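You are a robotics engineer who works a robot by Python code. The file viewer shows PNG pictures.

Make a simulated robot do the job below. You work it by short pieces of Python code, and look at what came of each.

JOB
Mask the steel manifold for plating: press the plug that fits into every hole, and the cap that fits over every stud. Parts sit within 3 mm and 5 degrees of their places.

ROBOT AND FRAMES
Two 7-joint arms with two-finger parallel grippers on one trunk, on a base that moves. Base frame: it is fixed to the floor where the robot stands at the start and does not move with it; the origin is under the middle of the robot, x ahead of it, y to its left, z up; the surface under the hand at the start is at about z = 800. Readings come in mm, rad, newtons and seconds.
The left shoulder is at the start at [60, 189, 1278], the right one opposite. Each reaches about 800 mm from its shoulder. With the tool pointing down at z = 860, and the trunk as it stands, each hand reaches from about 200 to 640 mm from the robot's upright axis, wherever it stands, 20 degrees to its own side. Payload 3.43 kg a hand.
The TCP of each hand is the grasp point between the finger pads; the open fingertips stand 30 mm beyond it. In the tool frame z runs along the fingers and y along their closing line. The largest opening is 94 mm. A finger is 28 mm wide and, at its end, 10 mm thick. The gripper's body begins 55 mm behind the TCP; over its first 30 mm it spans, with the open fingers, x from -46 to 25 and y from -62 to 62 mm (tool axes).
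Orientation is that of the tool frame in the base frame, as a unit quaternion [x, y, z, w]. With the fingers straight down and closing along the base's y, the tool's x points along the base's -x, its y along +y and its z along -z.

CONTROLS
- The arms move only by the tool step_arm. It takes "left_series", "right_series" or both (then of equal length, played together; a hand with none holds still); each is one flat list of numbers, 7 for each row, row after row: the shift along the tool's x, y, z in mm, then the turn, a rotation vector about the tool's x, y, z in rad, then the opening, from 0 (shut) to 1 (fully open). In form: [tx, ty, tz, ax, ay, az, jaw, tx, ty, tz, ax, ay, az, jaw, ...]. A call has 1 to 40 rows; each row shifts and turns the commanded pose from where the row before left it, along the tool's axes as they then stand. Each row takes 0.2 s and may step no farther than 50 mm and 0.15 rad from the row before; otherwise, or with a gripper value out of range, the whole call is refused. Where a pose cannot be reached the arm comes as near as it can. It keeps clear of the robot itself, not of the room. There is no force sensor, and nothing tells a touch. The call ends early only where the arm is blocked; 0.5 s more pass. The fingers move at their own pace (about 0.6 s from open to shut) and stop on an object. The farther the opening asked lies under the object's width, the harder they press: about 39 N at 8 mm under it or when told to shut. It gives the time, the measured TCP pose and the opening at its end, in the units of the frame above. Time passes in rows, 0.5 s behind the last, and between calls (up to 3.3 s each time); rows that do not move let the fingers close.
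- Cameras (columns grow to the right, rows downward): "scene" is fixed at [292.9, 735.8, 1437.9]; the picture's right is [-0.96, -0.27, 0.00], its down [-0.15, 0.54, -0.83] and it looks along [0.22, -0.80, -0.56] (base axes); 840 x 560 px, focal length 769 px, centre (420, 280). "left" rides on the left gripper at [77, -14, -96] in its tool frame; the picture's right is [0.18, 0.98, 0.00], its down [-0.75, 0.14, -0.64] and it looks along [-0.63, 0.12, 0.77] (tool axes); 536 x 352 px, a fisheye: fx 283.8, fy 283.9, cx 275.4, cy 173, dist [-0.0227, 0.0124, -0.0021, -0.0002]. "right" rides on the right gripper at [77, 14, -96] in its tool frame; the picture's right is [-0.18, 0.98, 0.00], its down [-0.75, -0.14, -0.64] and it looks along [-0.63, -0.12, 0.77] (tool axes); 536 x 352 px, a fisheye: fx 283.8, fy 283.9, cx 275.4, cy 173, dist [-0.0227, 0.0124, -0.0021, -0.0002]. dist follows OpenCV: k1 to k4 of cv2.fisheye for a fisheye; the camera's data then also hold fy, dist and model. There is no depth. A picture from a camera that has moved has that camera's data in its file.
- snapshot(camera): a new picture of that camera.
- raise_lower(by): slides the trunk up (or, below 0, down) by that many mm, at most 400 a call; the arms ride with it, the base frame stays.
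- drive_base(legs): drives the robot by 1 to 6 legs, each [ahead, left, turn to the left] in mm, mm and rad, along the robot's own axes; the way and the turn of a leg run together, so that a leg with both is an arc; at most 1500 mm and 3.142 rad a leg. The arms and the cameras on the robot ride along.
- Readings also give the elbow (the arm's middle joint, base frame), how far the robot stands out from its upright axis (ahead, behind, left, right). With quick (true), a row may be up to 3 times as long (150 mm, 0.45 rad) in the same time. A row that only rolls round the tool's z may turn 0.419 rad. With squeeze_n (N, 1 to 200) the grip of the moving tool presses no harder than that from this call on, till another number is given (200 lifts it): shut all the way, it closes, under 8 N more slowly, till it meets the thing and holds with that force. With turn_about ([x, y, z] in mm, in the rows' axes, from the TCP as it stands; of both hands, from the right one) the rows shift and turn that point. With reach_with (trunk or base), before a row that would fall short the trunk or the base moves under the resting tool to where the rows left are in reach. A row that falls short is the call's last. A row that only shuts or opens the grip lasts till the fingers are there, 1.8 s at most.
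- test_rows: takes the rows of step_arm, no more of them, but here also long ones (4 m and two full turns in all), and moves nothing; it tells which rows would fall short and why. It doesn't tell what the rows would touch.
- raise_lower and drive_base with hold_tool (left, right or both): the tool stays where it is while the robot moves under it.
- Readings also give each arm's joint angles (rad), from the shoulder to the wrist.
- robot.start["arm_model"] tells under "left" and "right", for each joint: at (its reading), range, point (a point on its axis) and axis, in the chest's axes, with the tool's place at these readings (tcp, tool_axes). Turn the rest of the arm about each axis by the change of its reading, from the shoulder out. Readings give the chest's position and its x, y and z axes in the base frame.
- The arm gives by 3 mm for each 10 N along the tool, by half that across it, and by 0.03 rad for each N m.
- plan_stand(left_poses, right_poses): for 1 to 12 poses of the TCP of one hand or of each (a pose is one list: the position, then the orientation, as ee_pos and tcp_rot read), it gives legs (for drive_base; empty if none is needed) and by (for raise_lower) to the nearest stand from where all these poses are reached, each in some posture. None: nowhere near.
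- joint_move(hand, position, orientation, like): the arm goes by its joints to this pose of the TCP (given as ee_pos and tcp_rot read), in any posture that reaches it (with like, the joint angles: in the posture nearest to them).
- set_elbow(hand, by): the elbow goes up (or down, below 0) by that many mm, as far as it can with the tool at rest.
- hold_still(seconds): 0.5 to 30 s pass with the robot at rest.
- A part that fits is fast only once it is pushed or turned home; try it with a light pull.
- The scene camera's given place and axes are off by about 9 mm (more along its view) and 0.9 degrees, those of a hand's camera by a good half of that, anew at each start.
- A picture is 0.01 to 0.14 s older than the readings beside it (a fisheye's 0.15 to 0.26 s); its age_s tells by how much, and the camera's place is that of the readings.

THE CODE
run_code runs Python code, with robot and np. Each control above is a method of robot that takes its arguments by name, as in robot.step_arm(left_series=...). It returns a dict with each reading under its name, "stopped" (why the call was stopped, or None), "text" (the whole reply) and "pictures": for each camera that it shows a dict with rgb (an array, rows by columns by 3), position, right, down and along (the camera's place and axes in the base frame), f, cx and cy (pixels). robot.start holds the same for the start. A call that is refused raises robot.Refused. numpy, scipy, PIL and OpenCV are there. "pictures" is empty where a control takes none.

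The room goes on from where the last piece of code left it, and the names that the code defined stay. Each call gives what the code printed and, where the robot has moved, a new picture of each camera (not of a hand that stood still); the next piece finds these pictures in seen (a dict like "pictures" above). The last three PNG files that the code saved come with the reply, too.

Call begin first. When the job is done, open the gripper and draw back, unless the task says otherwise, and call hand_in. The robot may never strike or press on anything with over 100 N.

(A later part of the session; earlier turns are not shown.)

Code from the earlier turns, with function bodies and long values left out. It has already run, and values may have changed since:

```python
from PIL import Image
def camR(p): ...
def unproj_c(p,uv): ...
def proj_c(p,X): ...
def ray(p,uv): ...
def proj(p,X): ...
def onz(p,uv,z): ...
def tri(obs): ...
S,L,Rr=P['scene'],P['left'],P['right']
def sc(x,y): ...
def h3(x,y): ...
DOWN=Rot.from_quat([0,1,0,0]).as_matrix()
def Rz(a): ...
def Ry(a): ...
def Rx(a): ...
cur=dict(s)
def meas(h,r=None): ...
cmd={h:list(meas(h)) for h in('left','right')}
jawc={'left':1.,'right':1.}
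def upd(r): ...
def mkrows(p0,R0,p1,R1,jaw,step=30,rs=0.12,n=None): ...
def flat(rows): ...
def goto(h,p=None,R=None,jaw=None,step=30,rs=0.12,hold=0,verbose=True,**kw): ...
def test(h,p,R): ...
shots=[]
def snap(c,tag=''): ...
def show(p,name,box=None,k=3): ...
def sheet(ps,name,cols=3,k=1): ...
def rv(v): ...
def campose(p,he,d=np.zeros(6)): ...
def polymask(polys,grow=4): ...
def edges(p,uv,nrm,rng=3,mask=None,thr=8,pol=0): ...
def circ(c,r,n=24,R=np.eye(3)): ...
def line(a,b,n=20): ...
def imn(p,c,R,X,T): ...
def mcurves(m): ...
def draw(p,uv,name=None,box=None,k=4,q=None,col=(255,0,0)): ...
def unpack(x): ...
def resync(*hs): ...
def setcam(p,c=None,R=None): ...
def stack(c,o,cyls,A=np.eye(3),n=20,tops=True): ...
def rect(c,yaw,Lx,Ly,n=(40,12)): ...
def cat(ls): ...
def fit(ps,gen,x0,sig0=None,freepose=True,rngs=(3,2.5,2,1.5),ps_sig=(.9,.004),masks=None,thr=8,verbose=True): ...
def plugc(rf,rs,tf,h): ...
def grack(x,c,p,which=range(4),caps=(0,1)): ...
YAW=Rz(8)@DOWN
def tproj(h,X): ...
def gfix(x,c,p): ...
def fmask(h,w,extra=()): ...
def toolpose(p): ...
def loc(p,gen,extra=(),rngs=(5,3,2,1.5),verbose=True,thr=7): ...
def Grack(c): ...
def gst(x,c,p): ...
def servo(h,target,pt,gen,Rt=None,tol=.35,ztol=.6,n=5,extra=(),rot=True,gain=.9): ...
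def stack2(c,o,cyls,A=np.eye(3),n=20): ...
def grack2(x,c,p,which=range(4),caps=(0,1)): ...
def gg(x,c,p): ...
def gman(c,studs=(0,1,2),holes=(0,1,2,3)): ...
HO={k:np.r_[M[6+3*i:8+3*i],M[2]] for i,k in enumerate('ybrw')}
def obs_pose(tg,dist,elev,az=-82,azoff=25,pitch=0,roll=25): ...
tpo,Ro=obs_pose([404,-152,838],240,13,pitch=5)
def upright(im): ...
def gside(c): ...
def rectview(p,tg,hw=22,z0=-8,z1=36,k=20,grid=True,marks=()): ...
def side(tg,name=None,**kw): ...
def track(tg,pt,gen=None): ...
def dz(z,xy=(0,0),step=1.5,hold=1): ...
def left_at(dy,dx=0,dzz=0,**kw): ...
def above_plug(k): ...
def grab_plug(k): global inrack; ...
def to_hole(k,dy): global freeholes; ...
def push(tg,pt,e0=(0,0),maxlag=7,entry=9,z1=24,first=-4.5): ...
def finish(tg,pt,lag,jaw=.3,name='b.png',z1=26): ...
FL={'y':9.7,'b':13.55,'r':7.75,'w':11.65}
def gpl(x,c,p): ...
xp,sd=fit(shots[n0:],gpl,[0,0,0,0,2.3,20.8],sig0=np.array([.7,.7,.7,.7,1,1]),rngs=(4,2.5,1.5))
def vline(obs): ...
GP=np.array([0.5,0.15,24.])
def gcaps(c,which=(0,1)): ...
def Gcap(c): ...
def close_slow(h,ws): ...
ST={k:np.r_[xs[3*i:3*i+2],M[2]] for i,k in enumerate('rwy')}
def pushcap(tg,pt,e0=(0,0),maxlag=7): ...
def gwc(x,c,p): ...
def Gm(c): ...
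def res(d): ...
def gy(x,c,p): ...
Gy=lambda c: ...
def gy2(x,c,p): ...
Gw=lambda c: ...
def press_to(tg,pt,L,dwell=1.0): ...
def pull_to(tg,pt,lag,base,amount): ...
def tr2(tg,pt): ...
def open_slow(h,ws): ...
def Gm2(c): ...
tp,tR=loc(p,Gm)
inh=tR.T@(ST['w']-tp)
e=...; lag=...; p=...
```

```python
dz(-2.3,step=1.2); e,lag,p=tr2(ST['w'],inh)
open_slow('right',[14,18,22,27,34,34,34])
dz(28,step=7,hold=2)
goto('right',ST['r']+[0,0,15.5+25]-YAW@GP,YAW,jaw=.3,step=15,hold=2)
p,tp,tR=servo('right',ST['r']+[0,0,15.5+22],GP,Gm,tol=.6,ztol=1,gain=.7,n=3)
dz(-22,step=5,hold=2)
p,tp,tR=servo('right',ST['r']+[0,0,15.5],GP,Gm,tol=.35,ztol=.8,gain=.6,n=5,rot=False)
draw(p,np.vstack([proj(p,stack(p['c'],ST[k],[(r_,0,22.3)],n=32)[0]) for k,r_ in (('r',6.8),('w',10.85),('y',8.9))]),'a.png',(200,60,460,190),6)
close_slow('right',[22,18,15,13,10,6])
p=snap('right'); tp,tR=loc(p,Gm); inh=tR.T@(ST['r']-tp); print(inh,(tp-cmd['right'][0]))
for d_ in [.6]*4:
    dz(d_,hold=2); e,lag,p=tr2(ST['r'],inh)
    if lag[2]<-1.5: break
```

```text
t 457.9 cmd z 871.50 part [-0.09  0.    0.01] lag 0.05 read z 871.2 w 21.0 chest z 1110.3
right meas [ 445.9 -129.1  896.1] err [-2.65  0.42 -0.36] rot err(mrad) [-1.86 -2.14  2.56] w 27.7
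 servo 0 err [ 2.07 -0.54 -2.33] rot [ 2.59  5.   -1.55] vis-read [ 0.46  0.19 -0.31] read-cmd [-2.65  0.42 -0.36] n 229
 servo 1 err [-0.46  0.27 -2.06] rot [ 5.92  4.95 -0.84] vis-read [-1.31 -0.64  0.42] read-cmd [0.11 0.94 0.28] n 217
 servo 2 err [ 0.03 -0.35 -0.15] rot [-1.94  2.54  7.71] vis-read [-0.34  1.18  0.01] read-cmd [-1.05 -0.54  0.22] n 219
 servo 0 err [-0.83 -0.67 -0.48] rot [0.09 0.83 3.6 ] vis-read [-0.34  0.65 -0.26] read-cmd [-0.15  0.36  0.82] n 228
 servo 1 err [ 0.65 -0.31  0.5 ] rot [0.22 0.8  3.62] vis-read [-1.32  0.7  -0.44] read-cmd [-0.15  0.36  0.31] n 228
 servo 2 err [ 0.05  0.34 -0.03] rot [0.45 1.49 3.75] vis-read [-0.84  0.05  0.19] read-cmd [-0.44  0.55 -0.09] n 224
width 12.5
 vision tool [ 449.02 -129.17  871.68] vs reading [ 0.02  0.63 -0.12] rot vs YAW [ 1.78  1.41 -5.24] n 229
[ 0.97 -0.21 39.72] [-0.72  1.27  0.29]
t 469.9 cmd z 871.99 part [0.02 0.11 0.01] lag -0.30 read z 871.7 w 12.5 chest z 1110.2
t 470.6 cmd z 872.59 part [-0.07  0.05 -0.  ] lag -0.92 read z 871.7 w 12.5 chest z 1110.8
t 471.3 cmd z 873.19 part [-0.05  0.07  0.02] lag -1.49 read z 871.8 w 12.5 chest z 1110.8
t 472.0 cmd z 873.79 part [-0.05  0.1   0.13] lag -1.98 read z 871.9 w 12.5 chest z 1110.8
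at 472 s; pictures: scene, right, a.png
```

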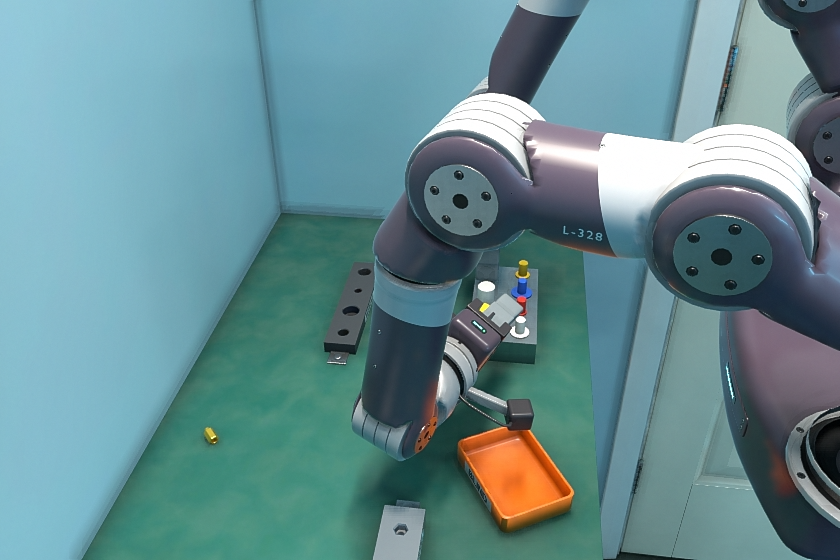

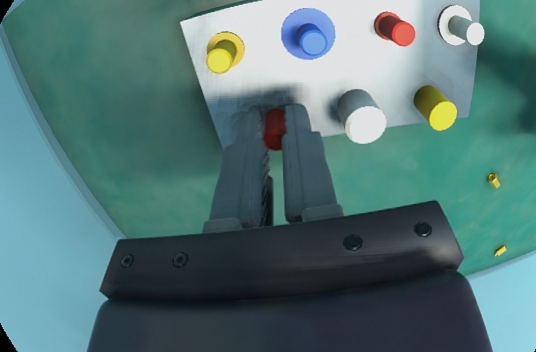

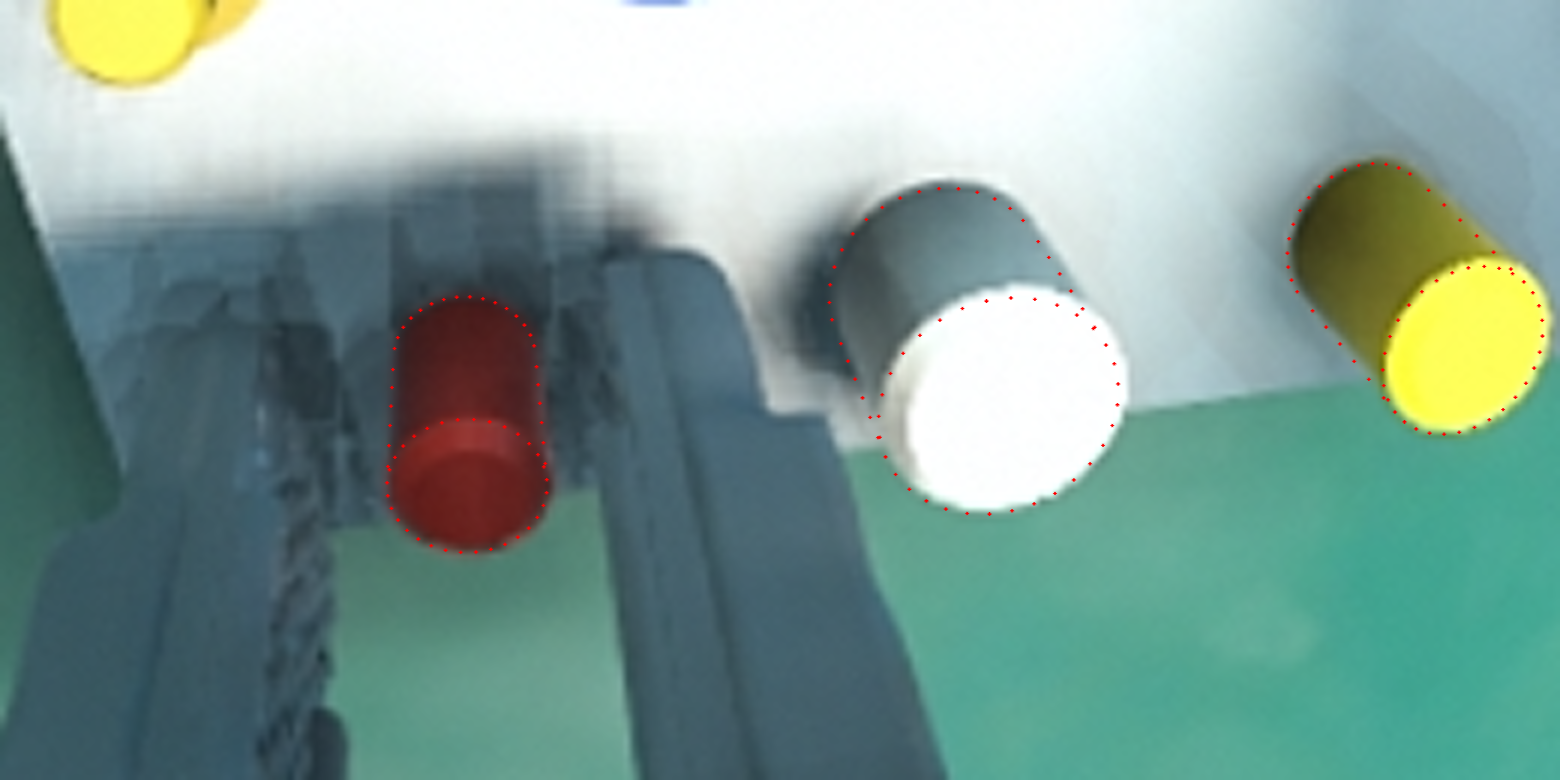

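```python
e,lag,p=tr2(ST['r'],inh)
dz(-2.4,step=1.2); e,lag,p=tr2(ST['r'],inh)
open_slow('right',[6,10,14,19,26,26,26])
dz(30,step=7,hold=2)
left_at(90,dzz=5)
def retest(tg,h,ws,wo):
    goto('right',tg+[0,0,h+28]-YAW@GP,YAW,jaw=.29,step=15,hold=2)
    p,tp,tR=servo('right',tg+[0,0,h+25],GP,Gm,tol=.6,ztol=1,gain=.7,n=3); ls=[tp[2]-cmd['right'][0][2]]
    dz(-25,step=5,hold=2)
    p,tp,tR=servo('right',tg+[0,0,h],GP,Gm,tol=.35,ztol=.8,gain=.6,n=5,rot=False); ls.append(tp[2]-cmd['right'][0][2])
    close_slow('right',ws)
    p=snap('right'); tp,tR=loc(p,Gm,verbose=False); pt=tR.T@(tg-tp); print('free lag',ls,'now',(tp-cmd['right'][0]))
    for i in range(3):
        dz(.7,hold=1); e,lag,p=tr2(tg,pt)
        if e[2]>.4: print('MOVED'); return False
    dz(-2.4,step=1.2); e,lag,p=tr2(tg,pt)
    open_slow('right',wo); dz(30,step=7,hold=2); return True
for k in 'yb':
    print('plug',k)
    if not retest(HO[k],12,[21,17,14,12,9,5],[5,9,13,18,26,26,26]): break
```

```text
t 472.0 cmd z 873.79 part [-0.05  0.1   0.13] lag -1.98 read z 871.9 w 12.5 chest z 1110.8
t 472.7 cmd z 871.39 part [-0.08  0.1   0.15] lag 0.44 read z 871.9 w 12.5 chest z 1110.9
left meas [399.4  58.2 906.5] err [-3.37 -0.24 -1.9 ] rot err(mrad) [0.71 3.26 3.24] w 0.0
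plug y
right meas [ 405.2 -151.9  896.4] err [0.39 0.66 0.44] rot err(mrad) [-1.86 -2.13 -3.56] w 27.8
 servo 0 err [ 0.95  0.33 -2.84] rot [4.62 3.03 5.79] vis-read [-1.41 -0.88 -0.6 ] read-cmd [0.39 0.66 0.44] n 239
 servo 1 err [-0.02 -0.7  -0.2 ] rot [ 5.18 -0.17 -3.5 ] vis-read [-0.57  0.16  0.15] read-cmd [-0.12  0.51 -0.97] n 238
 servo 2 err [ 0.1  -0.08 -0.35] rot [ 5.41 -0.03 -3.58] vis-read [-0.8  -0.46  0.31] read-cmd [-0.01  1.09 -0.83] n 242
 servo 0 err [ 1.3  -0.33 -0.97] rot [3.09 3.97 6.17] vis-read [0.61 0.34 0.13] read-cmd [-2.71  0.49 -0.03] n 231
 servo 1 err [ 0.68 -0.05 -0.22] rot [2.92 3.59 5.75] vis-read [-0.16 -0.24 -0.72] read-cmd [-2.09  0.99  0.65] n 224
 servo 2 err [-0.11  0.23 -0.4 ] rot [3.26 3.92 5.63] vis-read [ 0.42 -0.42 -0.54] read-cmd [-2.3   0.92  0.78] n 233
width 10.6
free lag [np.float64(-0.5211787180629699), np.float64(0.24095902937835945)] now [-1.74  0.6   0.41]
t 485.5 cmd z 868.82 part [ 0.02  0.03 -0.01] lag -0.29 read z 869.1 w 10.6 chest z 1110.1
t 485.9 cmd z 869.52 part [0.   0.01 0.05] lag -0.93 read z 869.2 w 10.6 chest z 1110.0
t 486.4 cmd z 870.22 part [-0.03 -0.01  0.08] lag -1.61 read z 869.2 w 10.6 chest z 1108.5
t 487.1 cmd z 867.82 part [-0.01 -0.    0.05] lag 0.77 read z 869.2 w 10.6 chest z 1109.0
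plug b
right meas [ 398.7 -110.3  896.7] err [-0.23  0.56  0.74] rot err(mrad) [-1.72 -4.13 -3.56] w 27.1
 servo 0 err [-0.18 -0.36 -3.34] rot [6.28 4.67 5.3 ] vis-read [ 0.29 -0.05 -0.4 ] read-cmd [-0.23  0.56  0.74] n 221
 servo 1 err [ 0.2   0.64 -0.84] rot [ 2.86  2.38 -3.83] vis-read [ 0.58 -0.13  0.7 ] read-cmd [-0.78 -0.09 -0.52] n 221
 servo 2 err [ 0.89 -0.36 -0.13] rot [ 3.32  2.35 -4.52] vis-read [-0.82 -1.02  0.89] read-cmd [-0.22  1.36 -0.82] n 221
 servo 3 err [-0.04 -0.24 -0.43] rot [-5.33  0.53  4.51] vis-read [1.16 0.75 0.08] read-cmd [-1.88 -0.43  0.37] n 223
 servo 0 err [0.67 0.04 0.89] rot [-3.02 -3.44  1.12] vis-read [-0.36  0.13 -0.93] read-cmd [-0.98 -0.03  0.07] n 204
 servo 1 err [-0.12 -0.66  0.35] rot [-2.61 -0.29  2.08] vis-read [ 0.85  0.74 -0.39] read-cmd [-1.88  0.04 -0.46] n 209
 servo 2 err [-0.07 -0.28  0.18] rot [-2.25 -0.99  1.94] vis-read [ 0.92  0.87 -0.42] read-cmd [-1.91 -0.06 -0.47] n 211
width 10.5
free lag [np.float64(0.4542027366326238), np.float64(-0.8947729131355118)] now [-1.14  0.63 -0.25]
t 499.9 cmd z 869.37 part [ 0.01 -0.01 -0.  ] lag -0.95 read z 868.3 w 10.5 chest z 1109.0
t 500.4 cmd z 870.07 part [ 0.01 -0.01 -0.  ] lag -1.66 read z 868.4 w 10.5 chest z 1108.9
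t 500.9 cmd z 870.77 part [ 0.01 -0.04  0.03] lag -2.32 read z 868.4 w 10.5 chest z 1108.9
t 501.6 cmd z 868.37 part [ 0.01 -0.05  0.04] lag 0.08 read z 868.4 w 10.5 chest z 1109.1
at 505 s; pictures: scene, right, left
```

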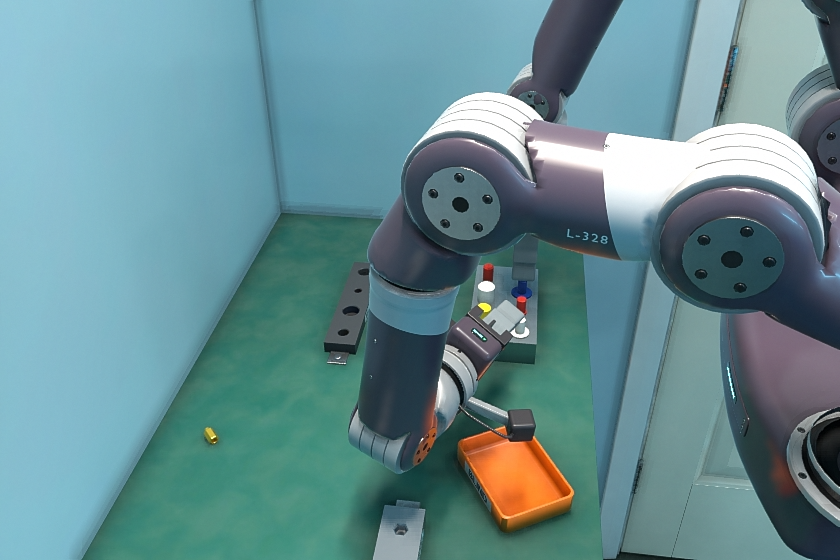

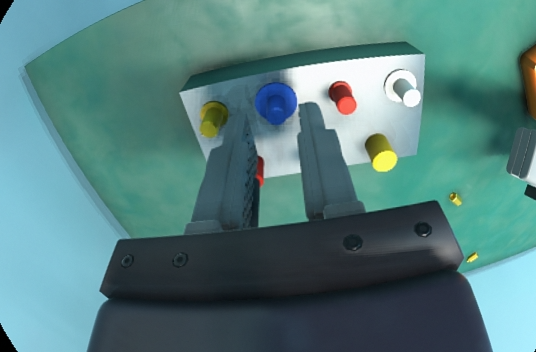

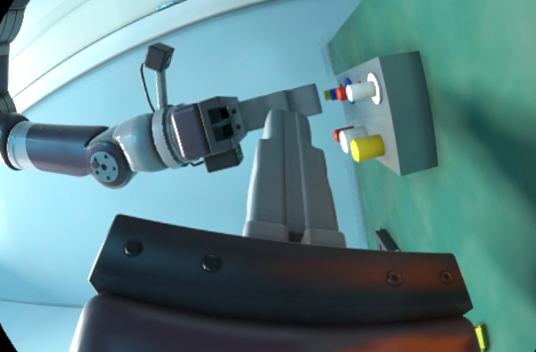

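```python
goto('right',[420,-110,940],YAW,jaw=1)
left_at(90,dx=-35,dzz=0); lf=snap('left')
Image.fromarray(upright(draw(lf,None,box=(300,30,460,230),k=6))).save('c.png')
goto('left',tpo+[20,150,60],Ro); goto('left',tpo+[20,190,130],Ro)
upd(robot.joint_move(hand='left',position=[400.,340.,1060.],orientation=[0.,1.,0.,0.],like=[0.15,0.5,0.1,1.9,0,0.7,-0.15])); resync('left')
goto('left',[230,540,1000],Rz(30)@DOWN,jaw=1)
n0=len(shots)
for p_,R_ in [([380,-92,925],YAW),([420,-60,925],Rz(-70)@DOWN),([425,-90,930],YAW),([430,-150,930],Rz(98)@DOWN),([465,-90,930],Rz(160)@DOWN)]:
    t=test('right',p_,R_)
    if 'every row' not in t: print('skip',p_,t); continue
    goto('right',p_,R_,hold=2); snap('right','final')
fs=shots[n0:]
sheet(fs,'a.png',3)
CR={'r':6.8,'w':10.85,'y':8.9}
def gall(x,c,p): return cat([gman(c,holes=())]+[stack(c,HO[k]+[0,0,x[i]],[(FL[k],1.0,xp[4]),(5.96,xp[4],xp[5])],n=16) for i,k in enumerate('ybrw')]+[stack(c,ST[k]+x[4+3*i:7+3*i],[(CR[k],0,22.3)],n=20) for i,k in enumerate('rwy')])
xf,sd=fit(fs,gall,np.zeros(13),sig0=np.full(13,2.),rngs=(4,2,1.5)); print('plug dz',xf[:4],sd[:4]); print('caps dx dy dz',xf[4:].reshape(3,3),sd[4:13])
draw(fs[0],fs[0]['ov'],'b.png',(150,50,410,210),6);
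```

```text
right meas [ 418.2 -108.1  939.9] err [-1.8  1.9 -0.1] rot err(mrad) [-3.85 -2.27 -3.56] w 93.9
left meas [366.8  51.8 902. ] err [-1.32 -1.74 -1.4 ] rot err(mrad) [1.34 3.29 0.52] w 0.0
left meas [435.  114.2 961.5] err [-0.38 -0.13 -1.9 ] rot err(mrad) [1.34 3.29 0.52] w 0.0
left meas [ 434.5  154.9 1033.2] err [-0.88  0.57 -0.2 ] rot err(mrad) [3.53 1.47 2.49] w 0.0
left meas [229.6 539.9 999.8] err [-0.4 -0.1 -0.2] rot err(mrad) [-4.76 -5.42  0.31] w 93.7
right meas [378.8 -90.  925.3] err [-1.2  2.   0.3] rot err(mrad) [-3.71 -4.27 -3.56] w 93.9
right meas [420.4 -59.9 924.2] err [ 0.4  0.1 -0.8] rot err(mrad) [-5.08 -3.77 -0.87] w 93.9
right meas [424.7 -88.8 929.9] err [-0.3  1.2 -0.1] rot err(mrad) [-1.85 -2.13  2.42] w 93.9
right meas [ 429.4 -148.9  929.1] err [-0.6  1.1 -0.9] rot err(mrad) [-6.95 -1.9  -2.35] w 93.9
right meas [464.1 -90.8 930.2] err [-0.9 -0.8  0.2] rot err(mrad) [-0.69 -3.94 -0.63] w 93.9
cost 230.2 n 1859
plug dz [-0.41 -0.66 -0.54 -0.32] [0.15 0.12 0.12 0.15]
caps dx dy dz [[-0.16  0.19 -0.  ]
 [-0.81  0.16 -0.01]
 [-0.52  0.18  0.13]] [0.06 0.06 0.12 0.07 0.07 0.13 0.06 0.06 0.13]
at 529 s; pictures: scene, right, left, c.png, a.png, b.png
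```

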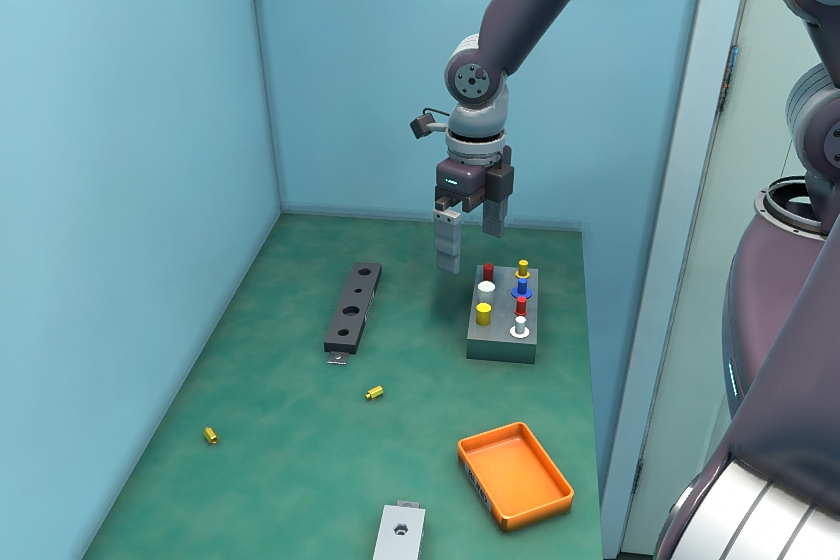

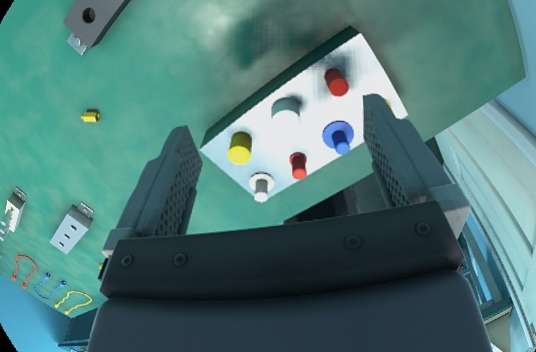

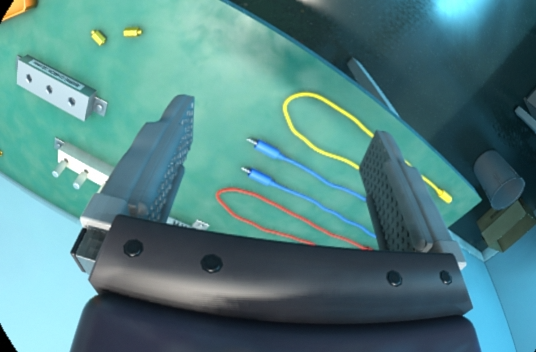

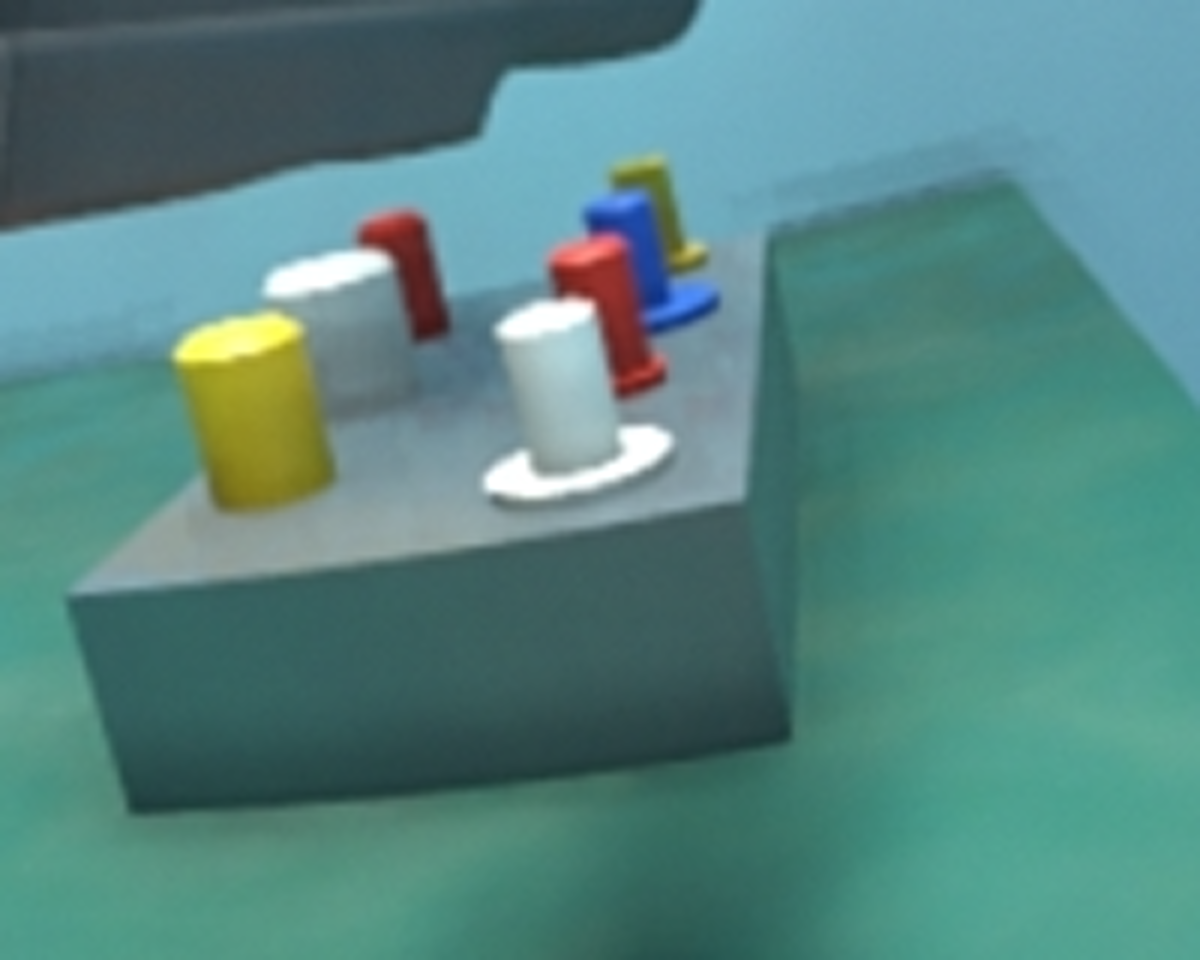

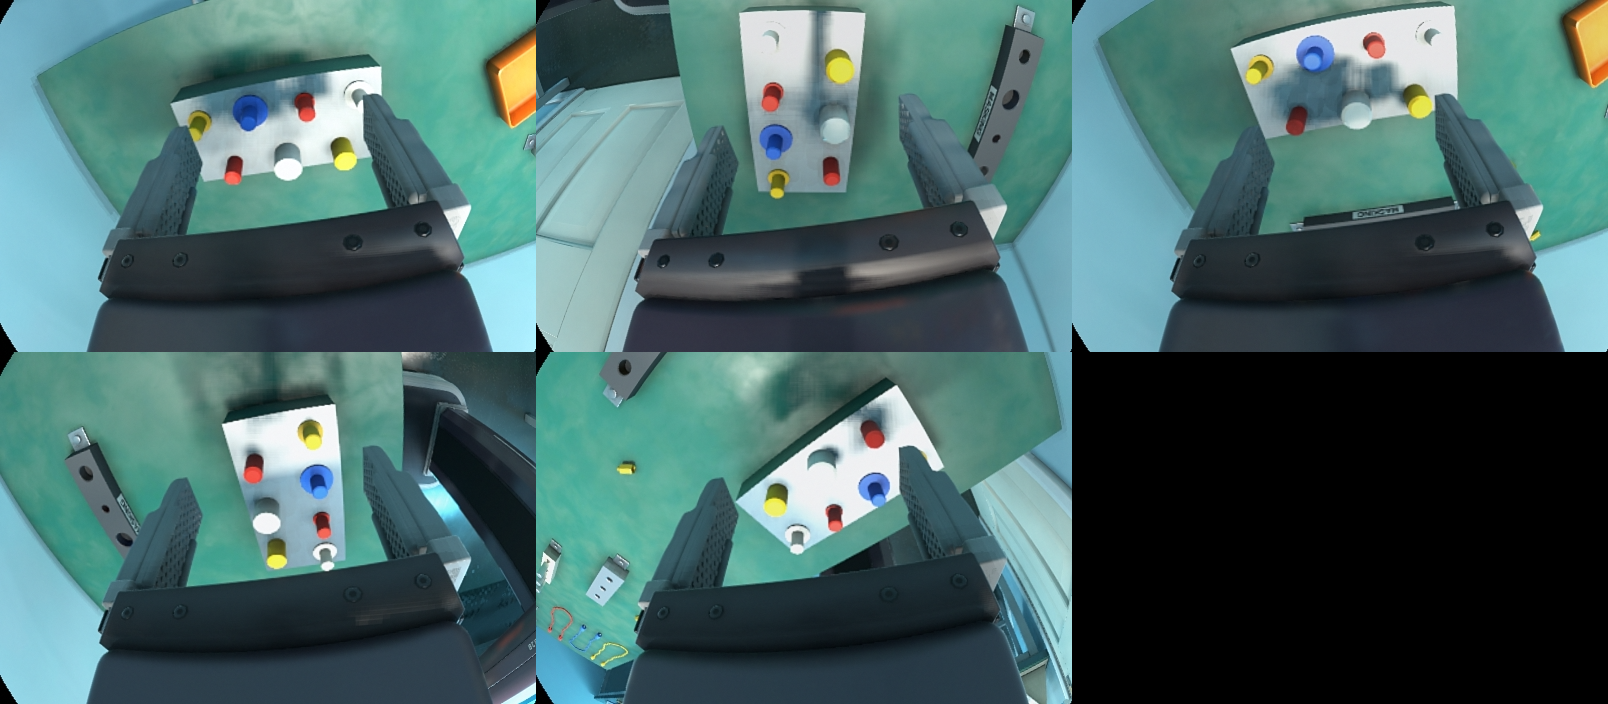

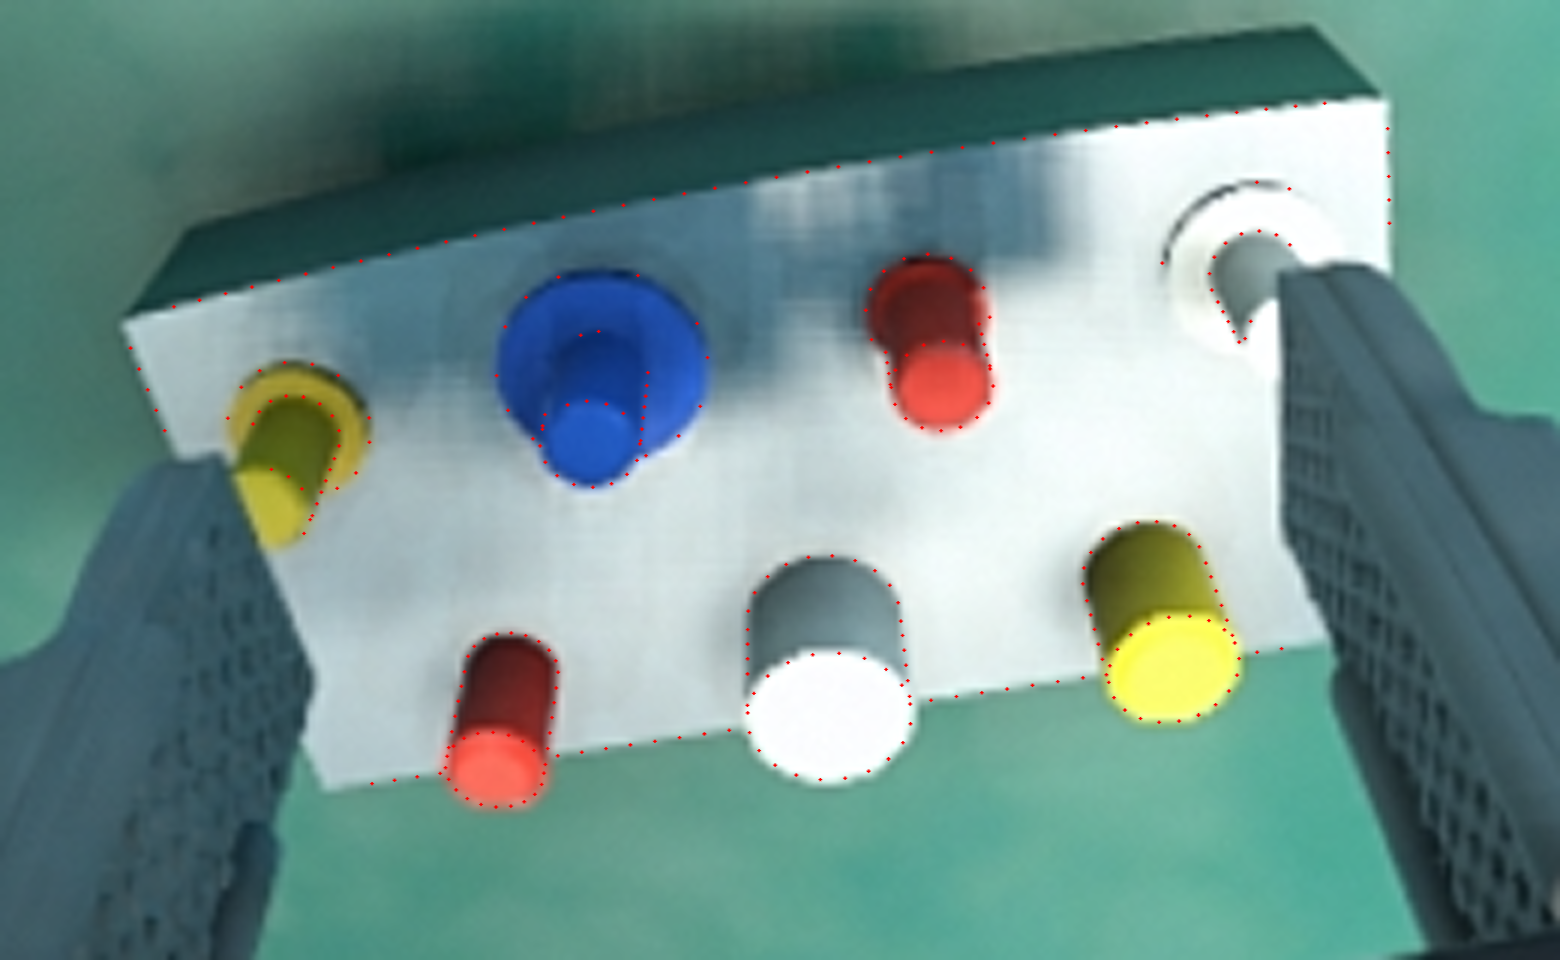

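```python
goto('right',[440,-110,980],Rz(60)@DOWN); goto('right',[400,-150,1050],YAW,jaw=1,hold=2)
def br(im): return (255*(im/255.)**.5).astype(np.uint8)
sheet([br(draw(fs[3],None,box=(190,20,390,140),k=4)),br(draw(fs[4],None,box=(180,20,380,140),k=4))],'a.png',2)
q=snap('scene'); sheet([S['rgb'][200:,60:640],q['rgb'][200:,60:640]],'b.png',2)
print(cur['left_gripper_width'],cur['right_gripper_width'],cur['left_ee_pos'],cur['right_ee_pos'])
```

```text
right meas [ 439.9 -108.3  979.9] err [-0.1  1.7 -0.1] rot err(mrad) [-5.19 -3.   -9.9 ] w 93.9
right meas [ 399.5 -147.9 1049.7] err [-0.5  2.1 -0.3] rot err(mrad) [ -3.29 -10.25  -7.55] w 93.9
93.7 93.9 [229.3, 540.1, 999.8] [399.5, -147.9, 1049.7]
at 535 s; pictures: scene, right, a.png, b.png
```

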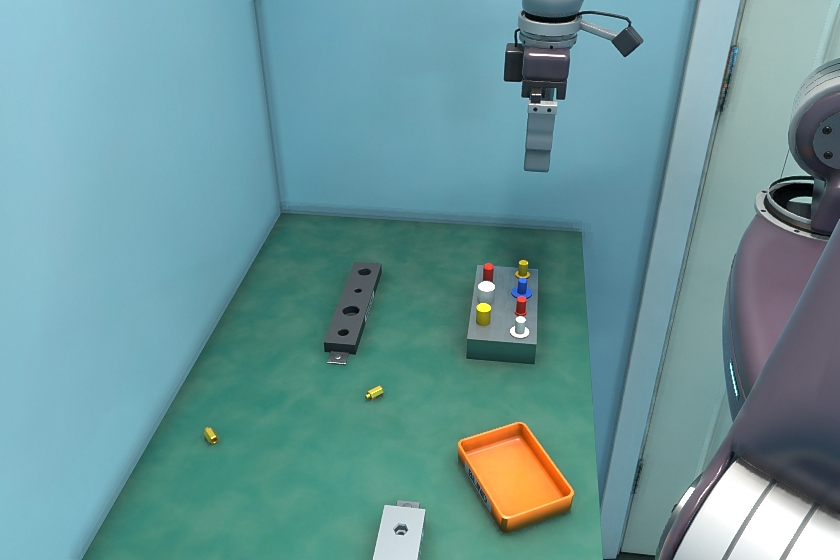

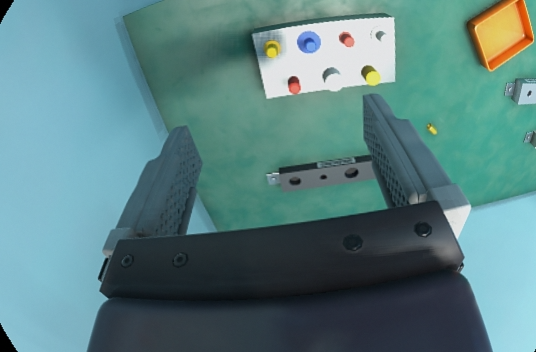

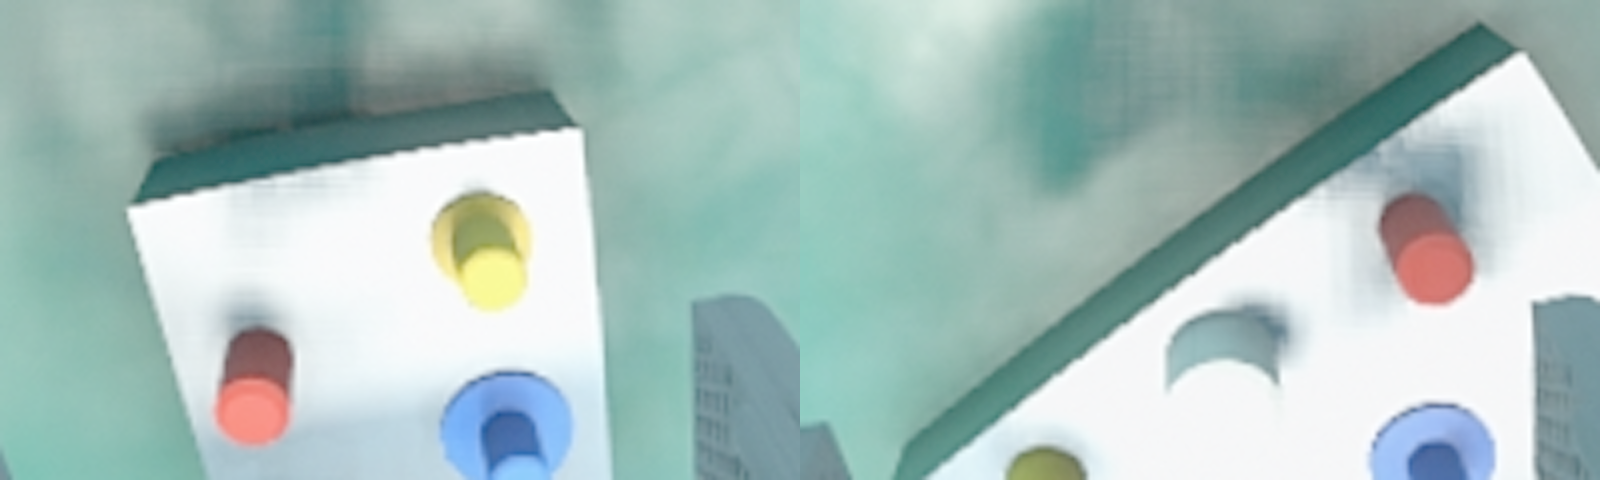

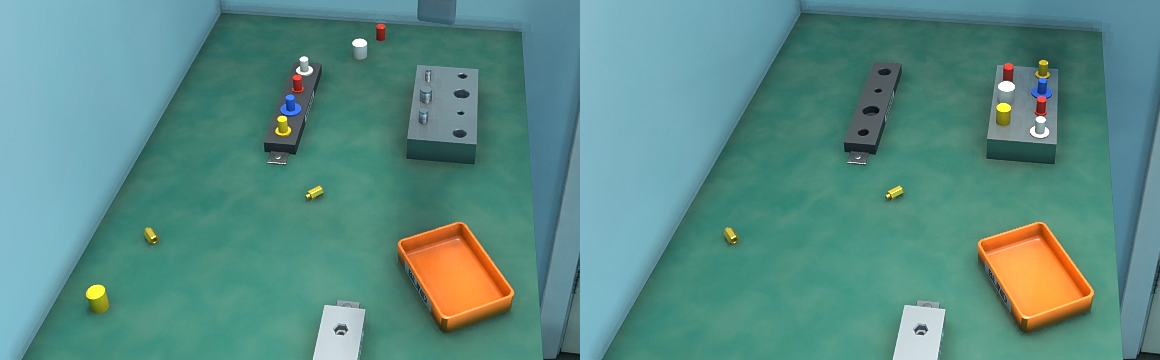

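Request:
hand_in()

```text
Handed in.
```

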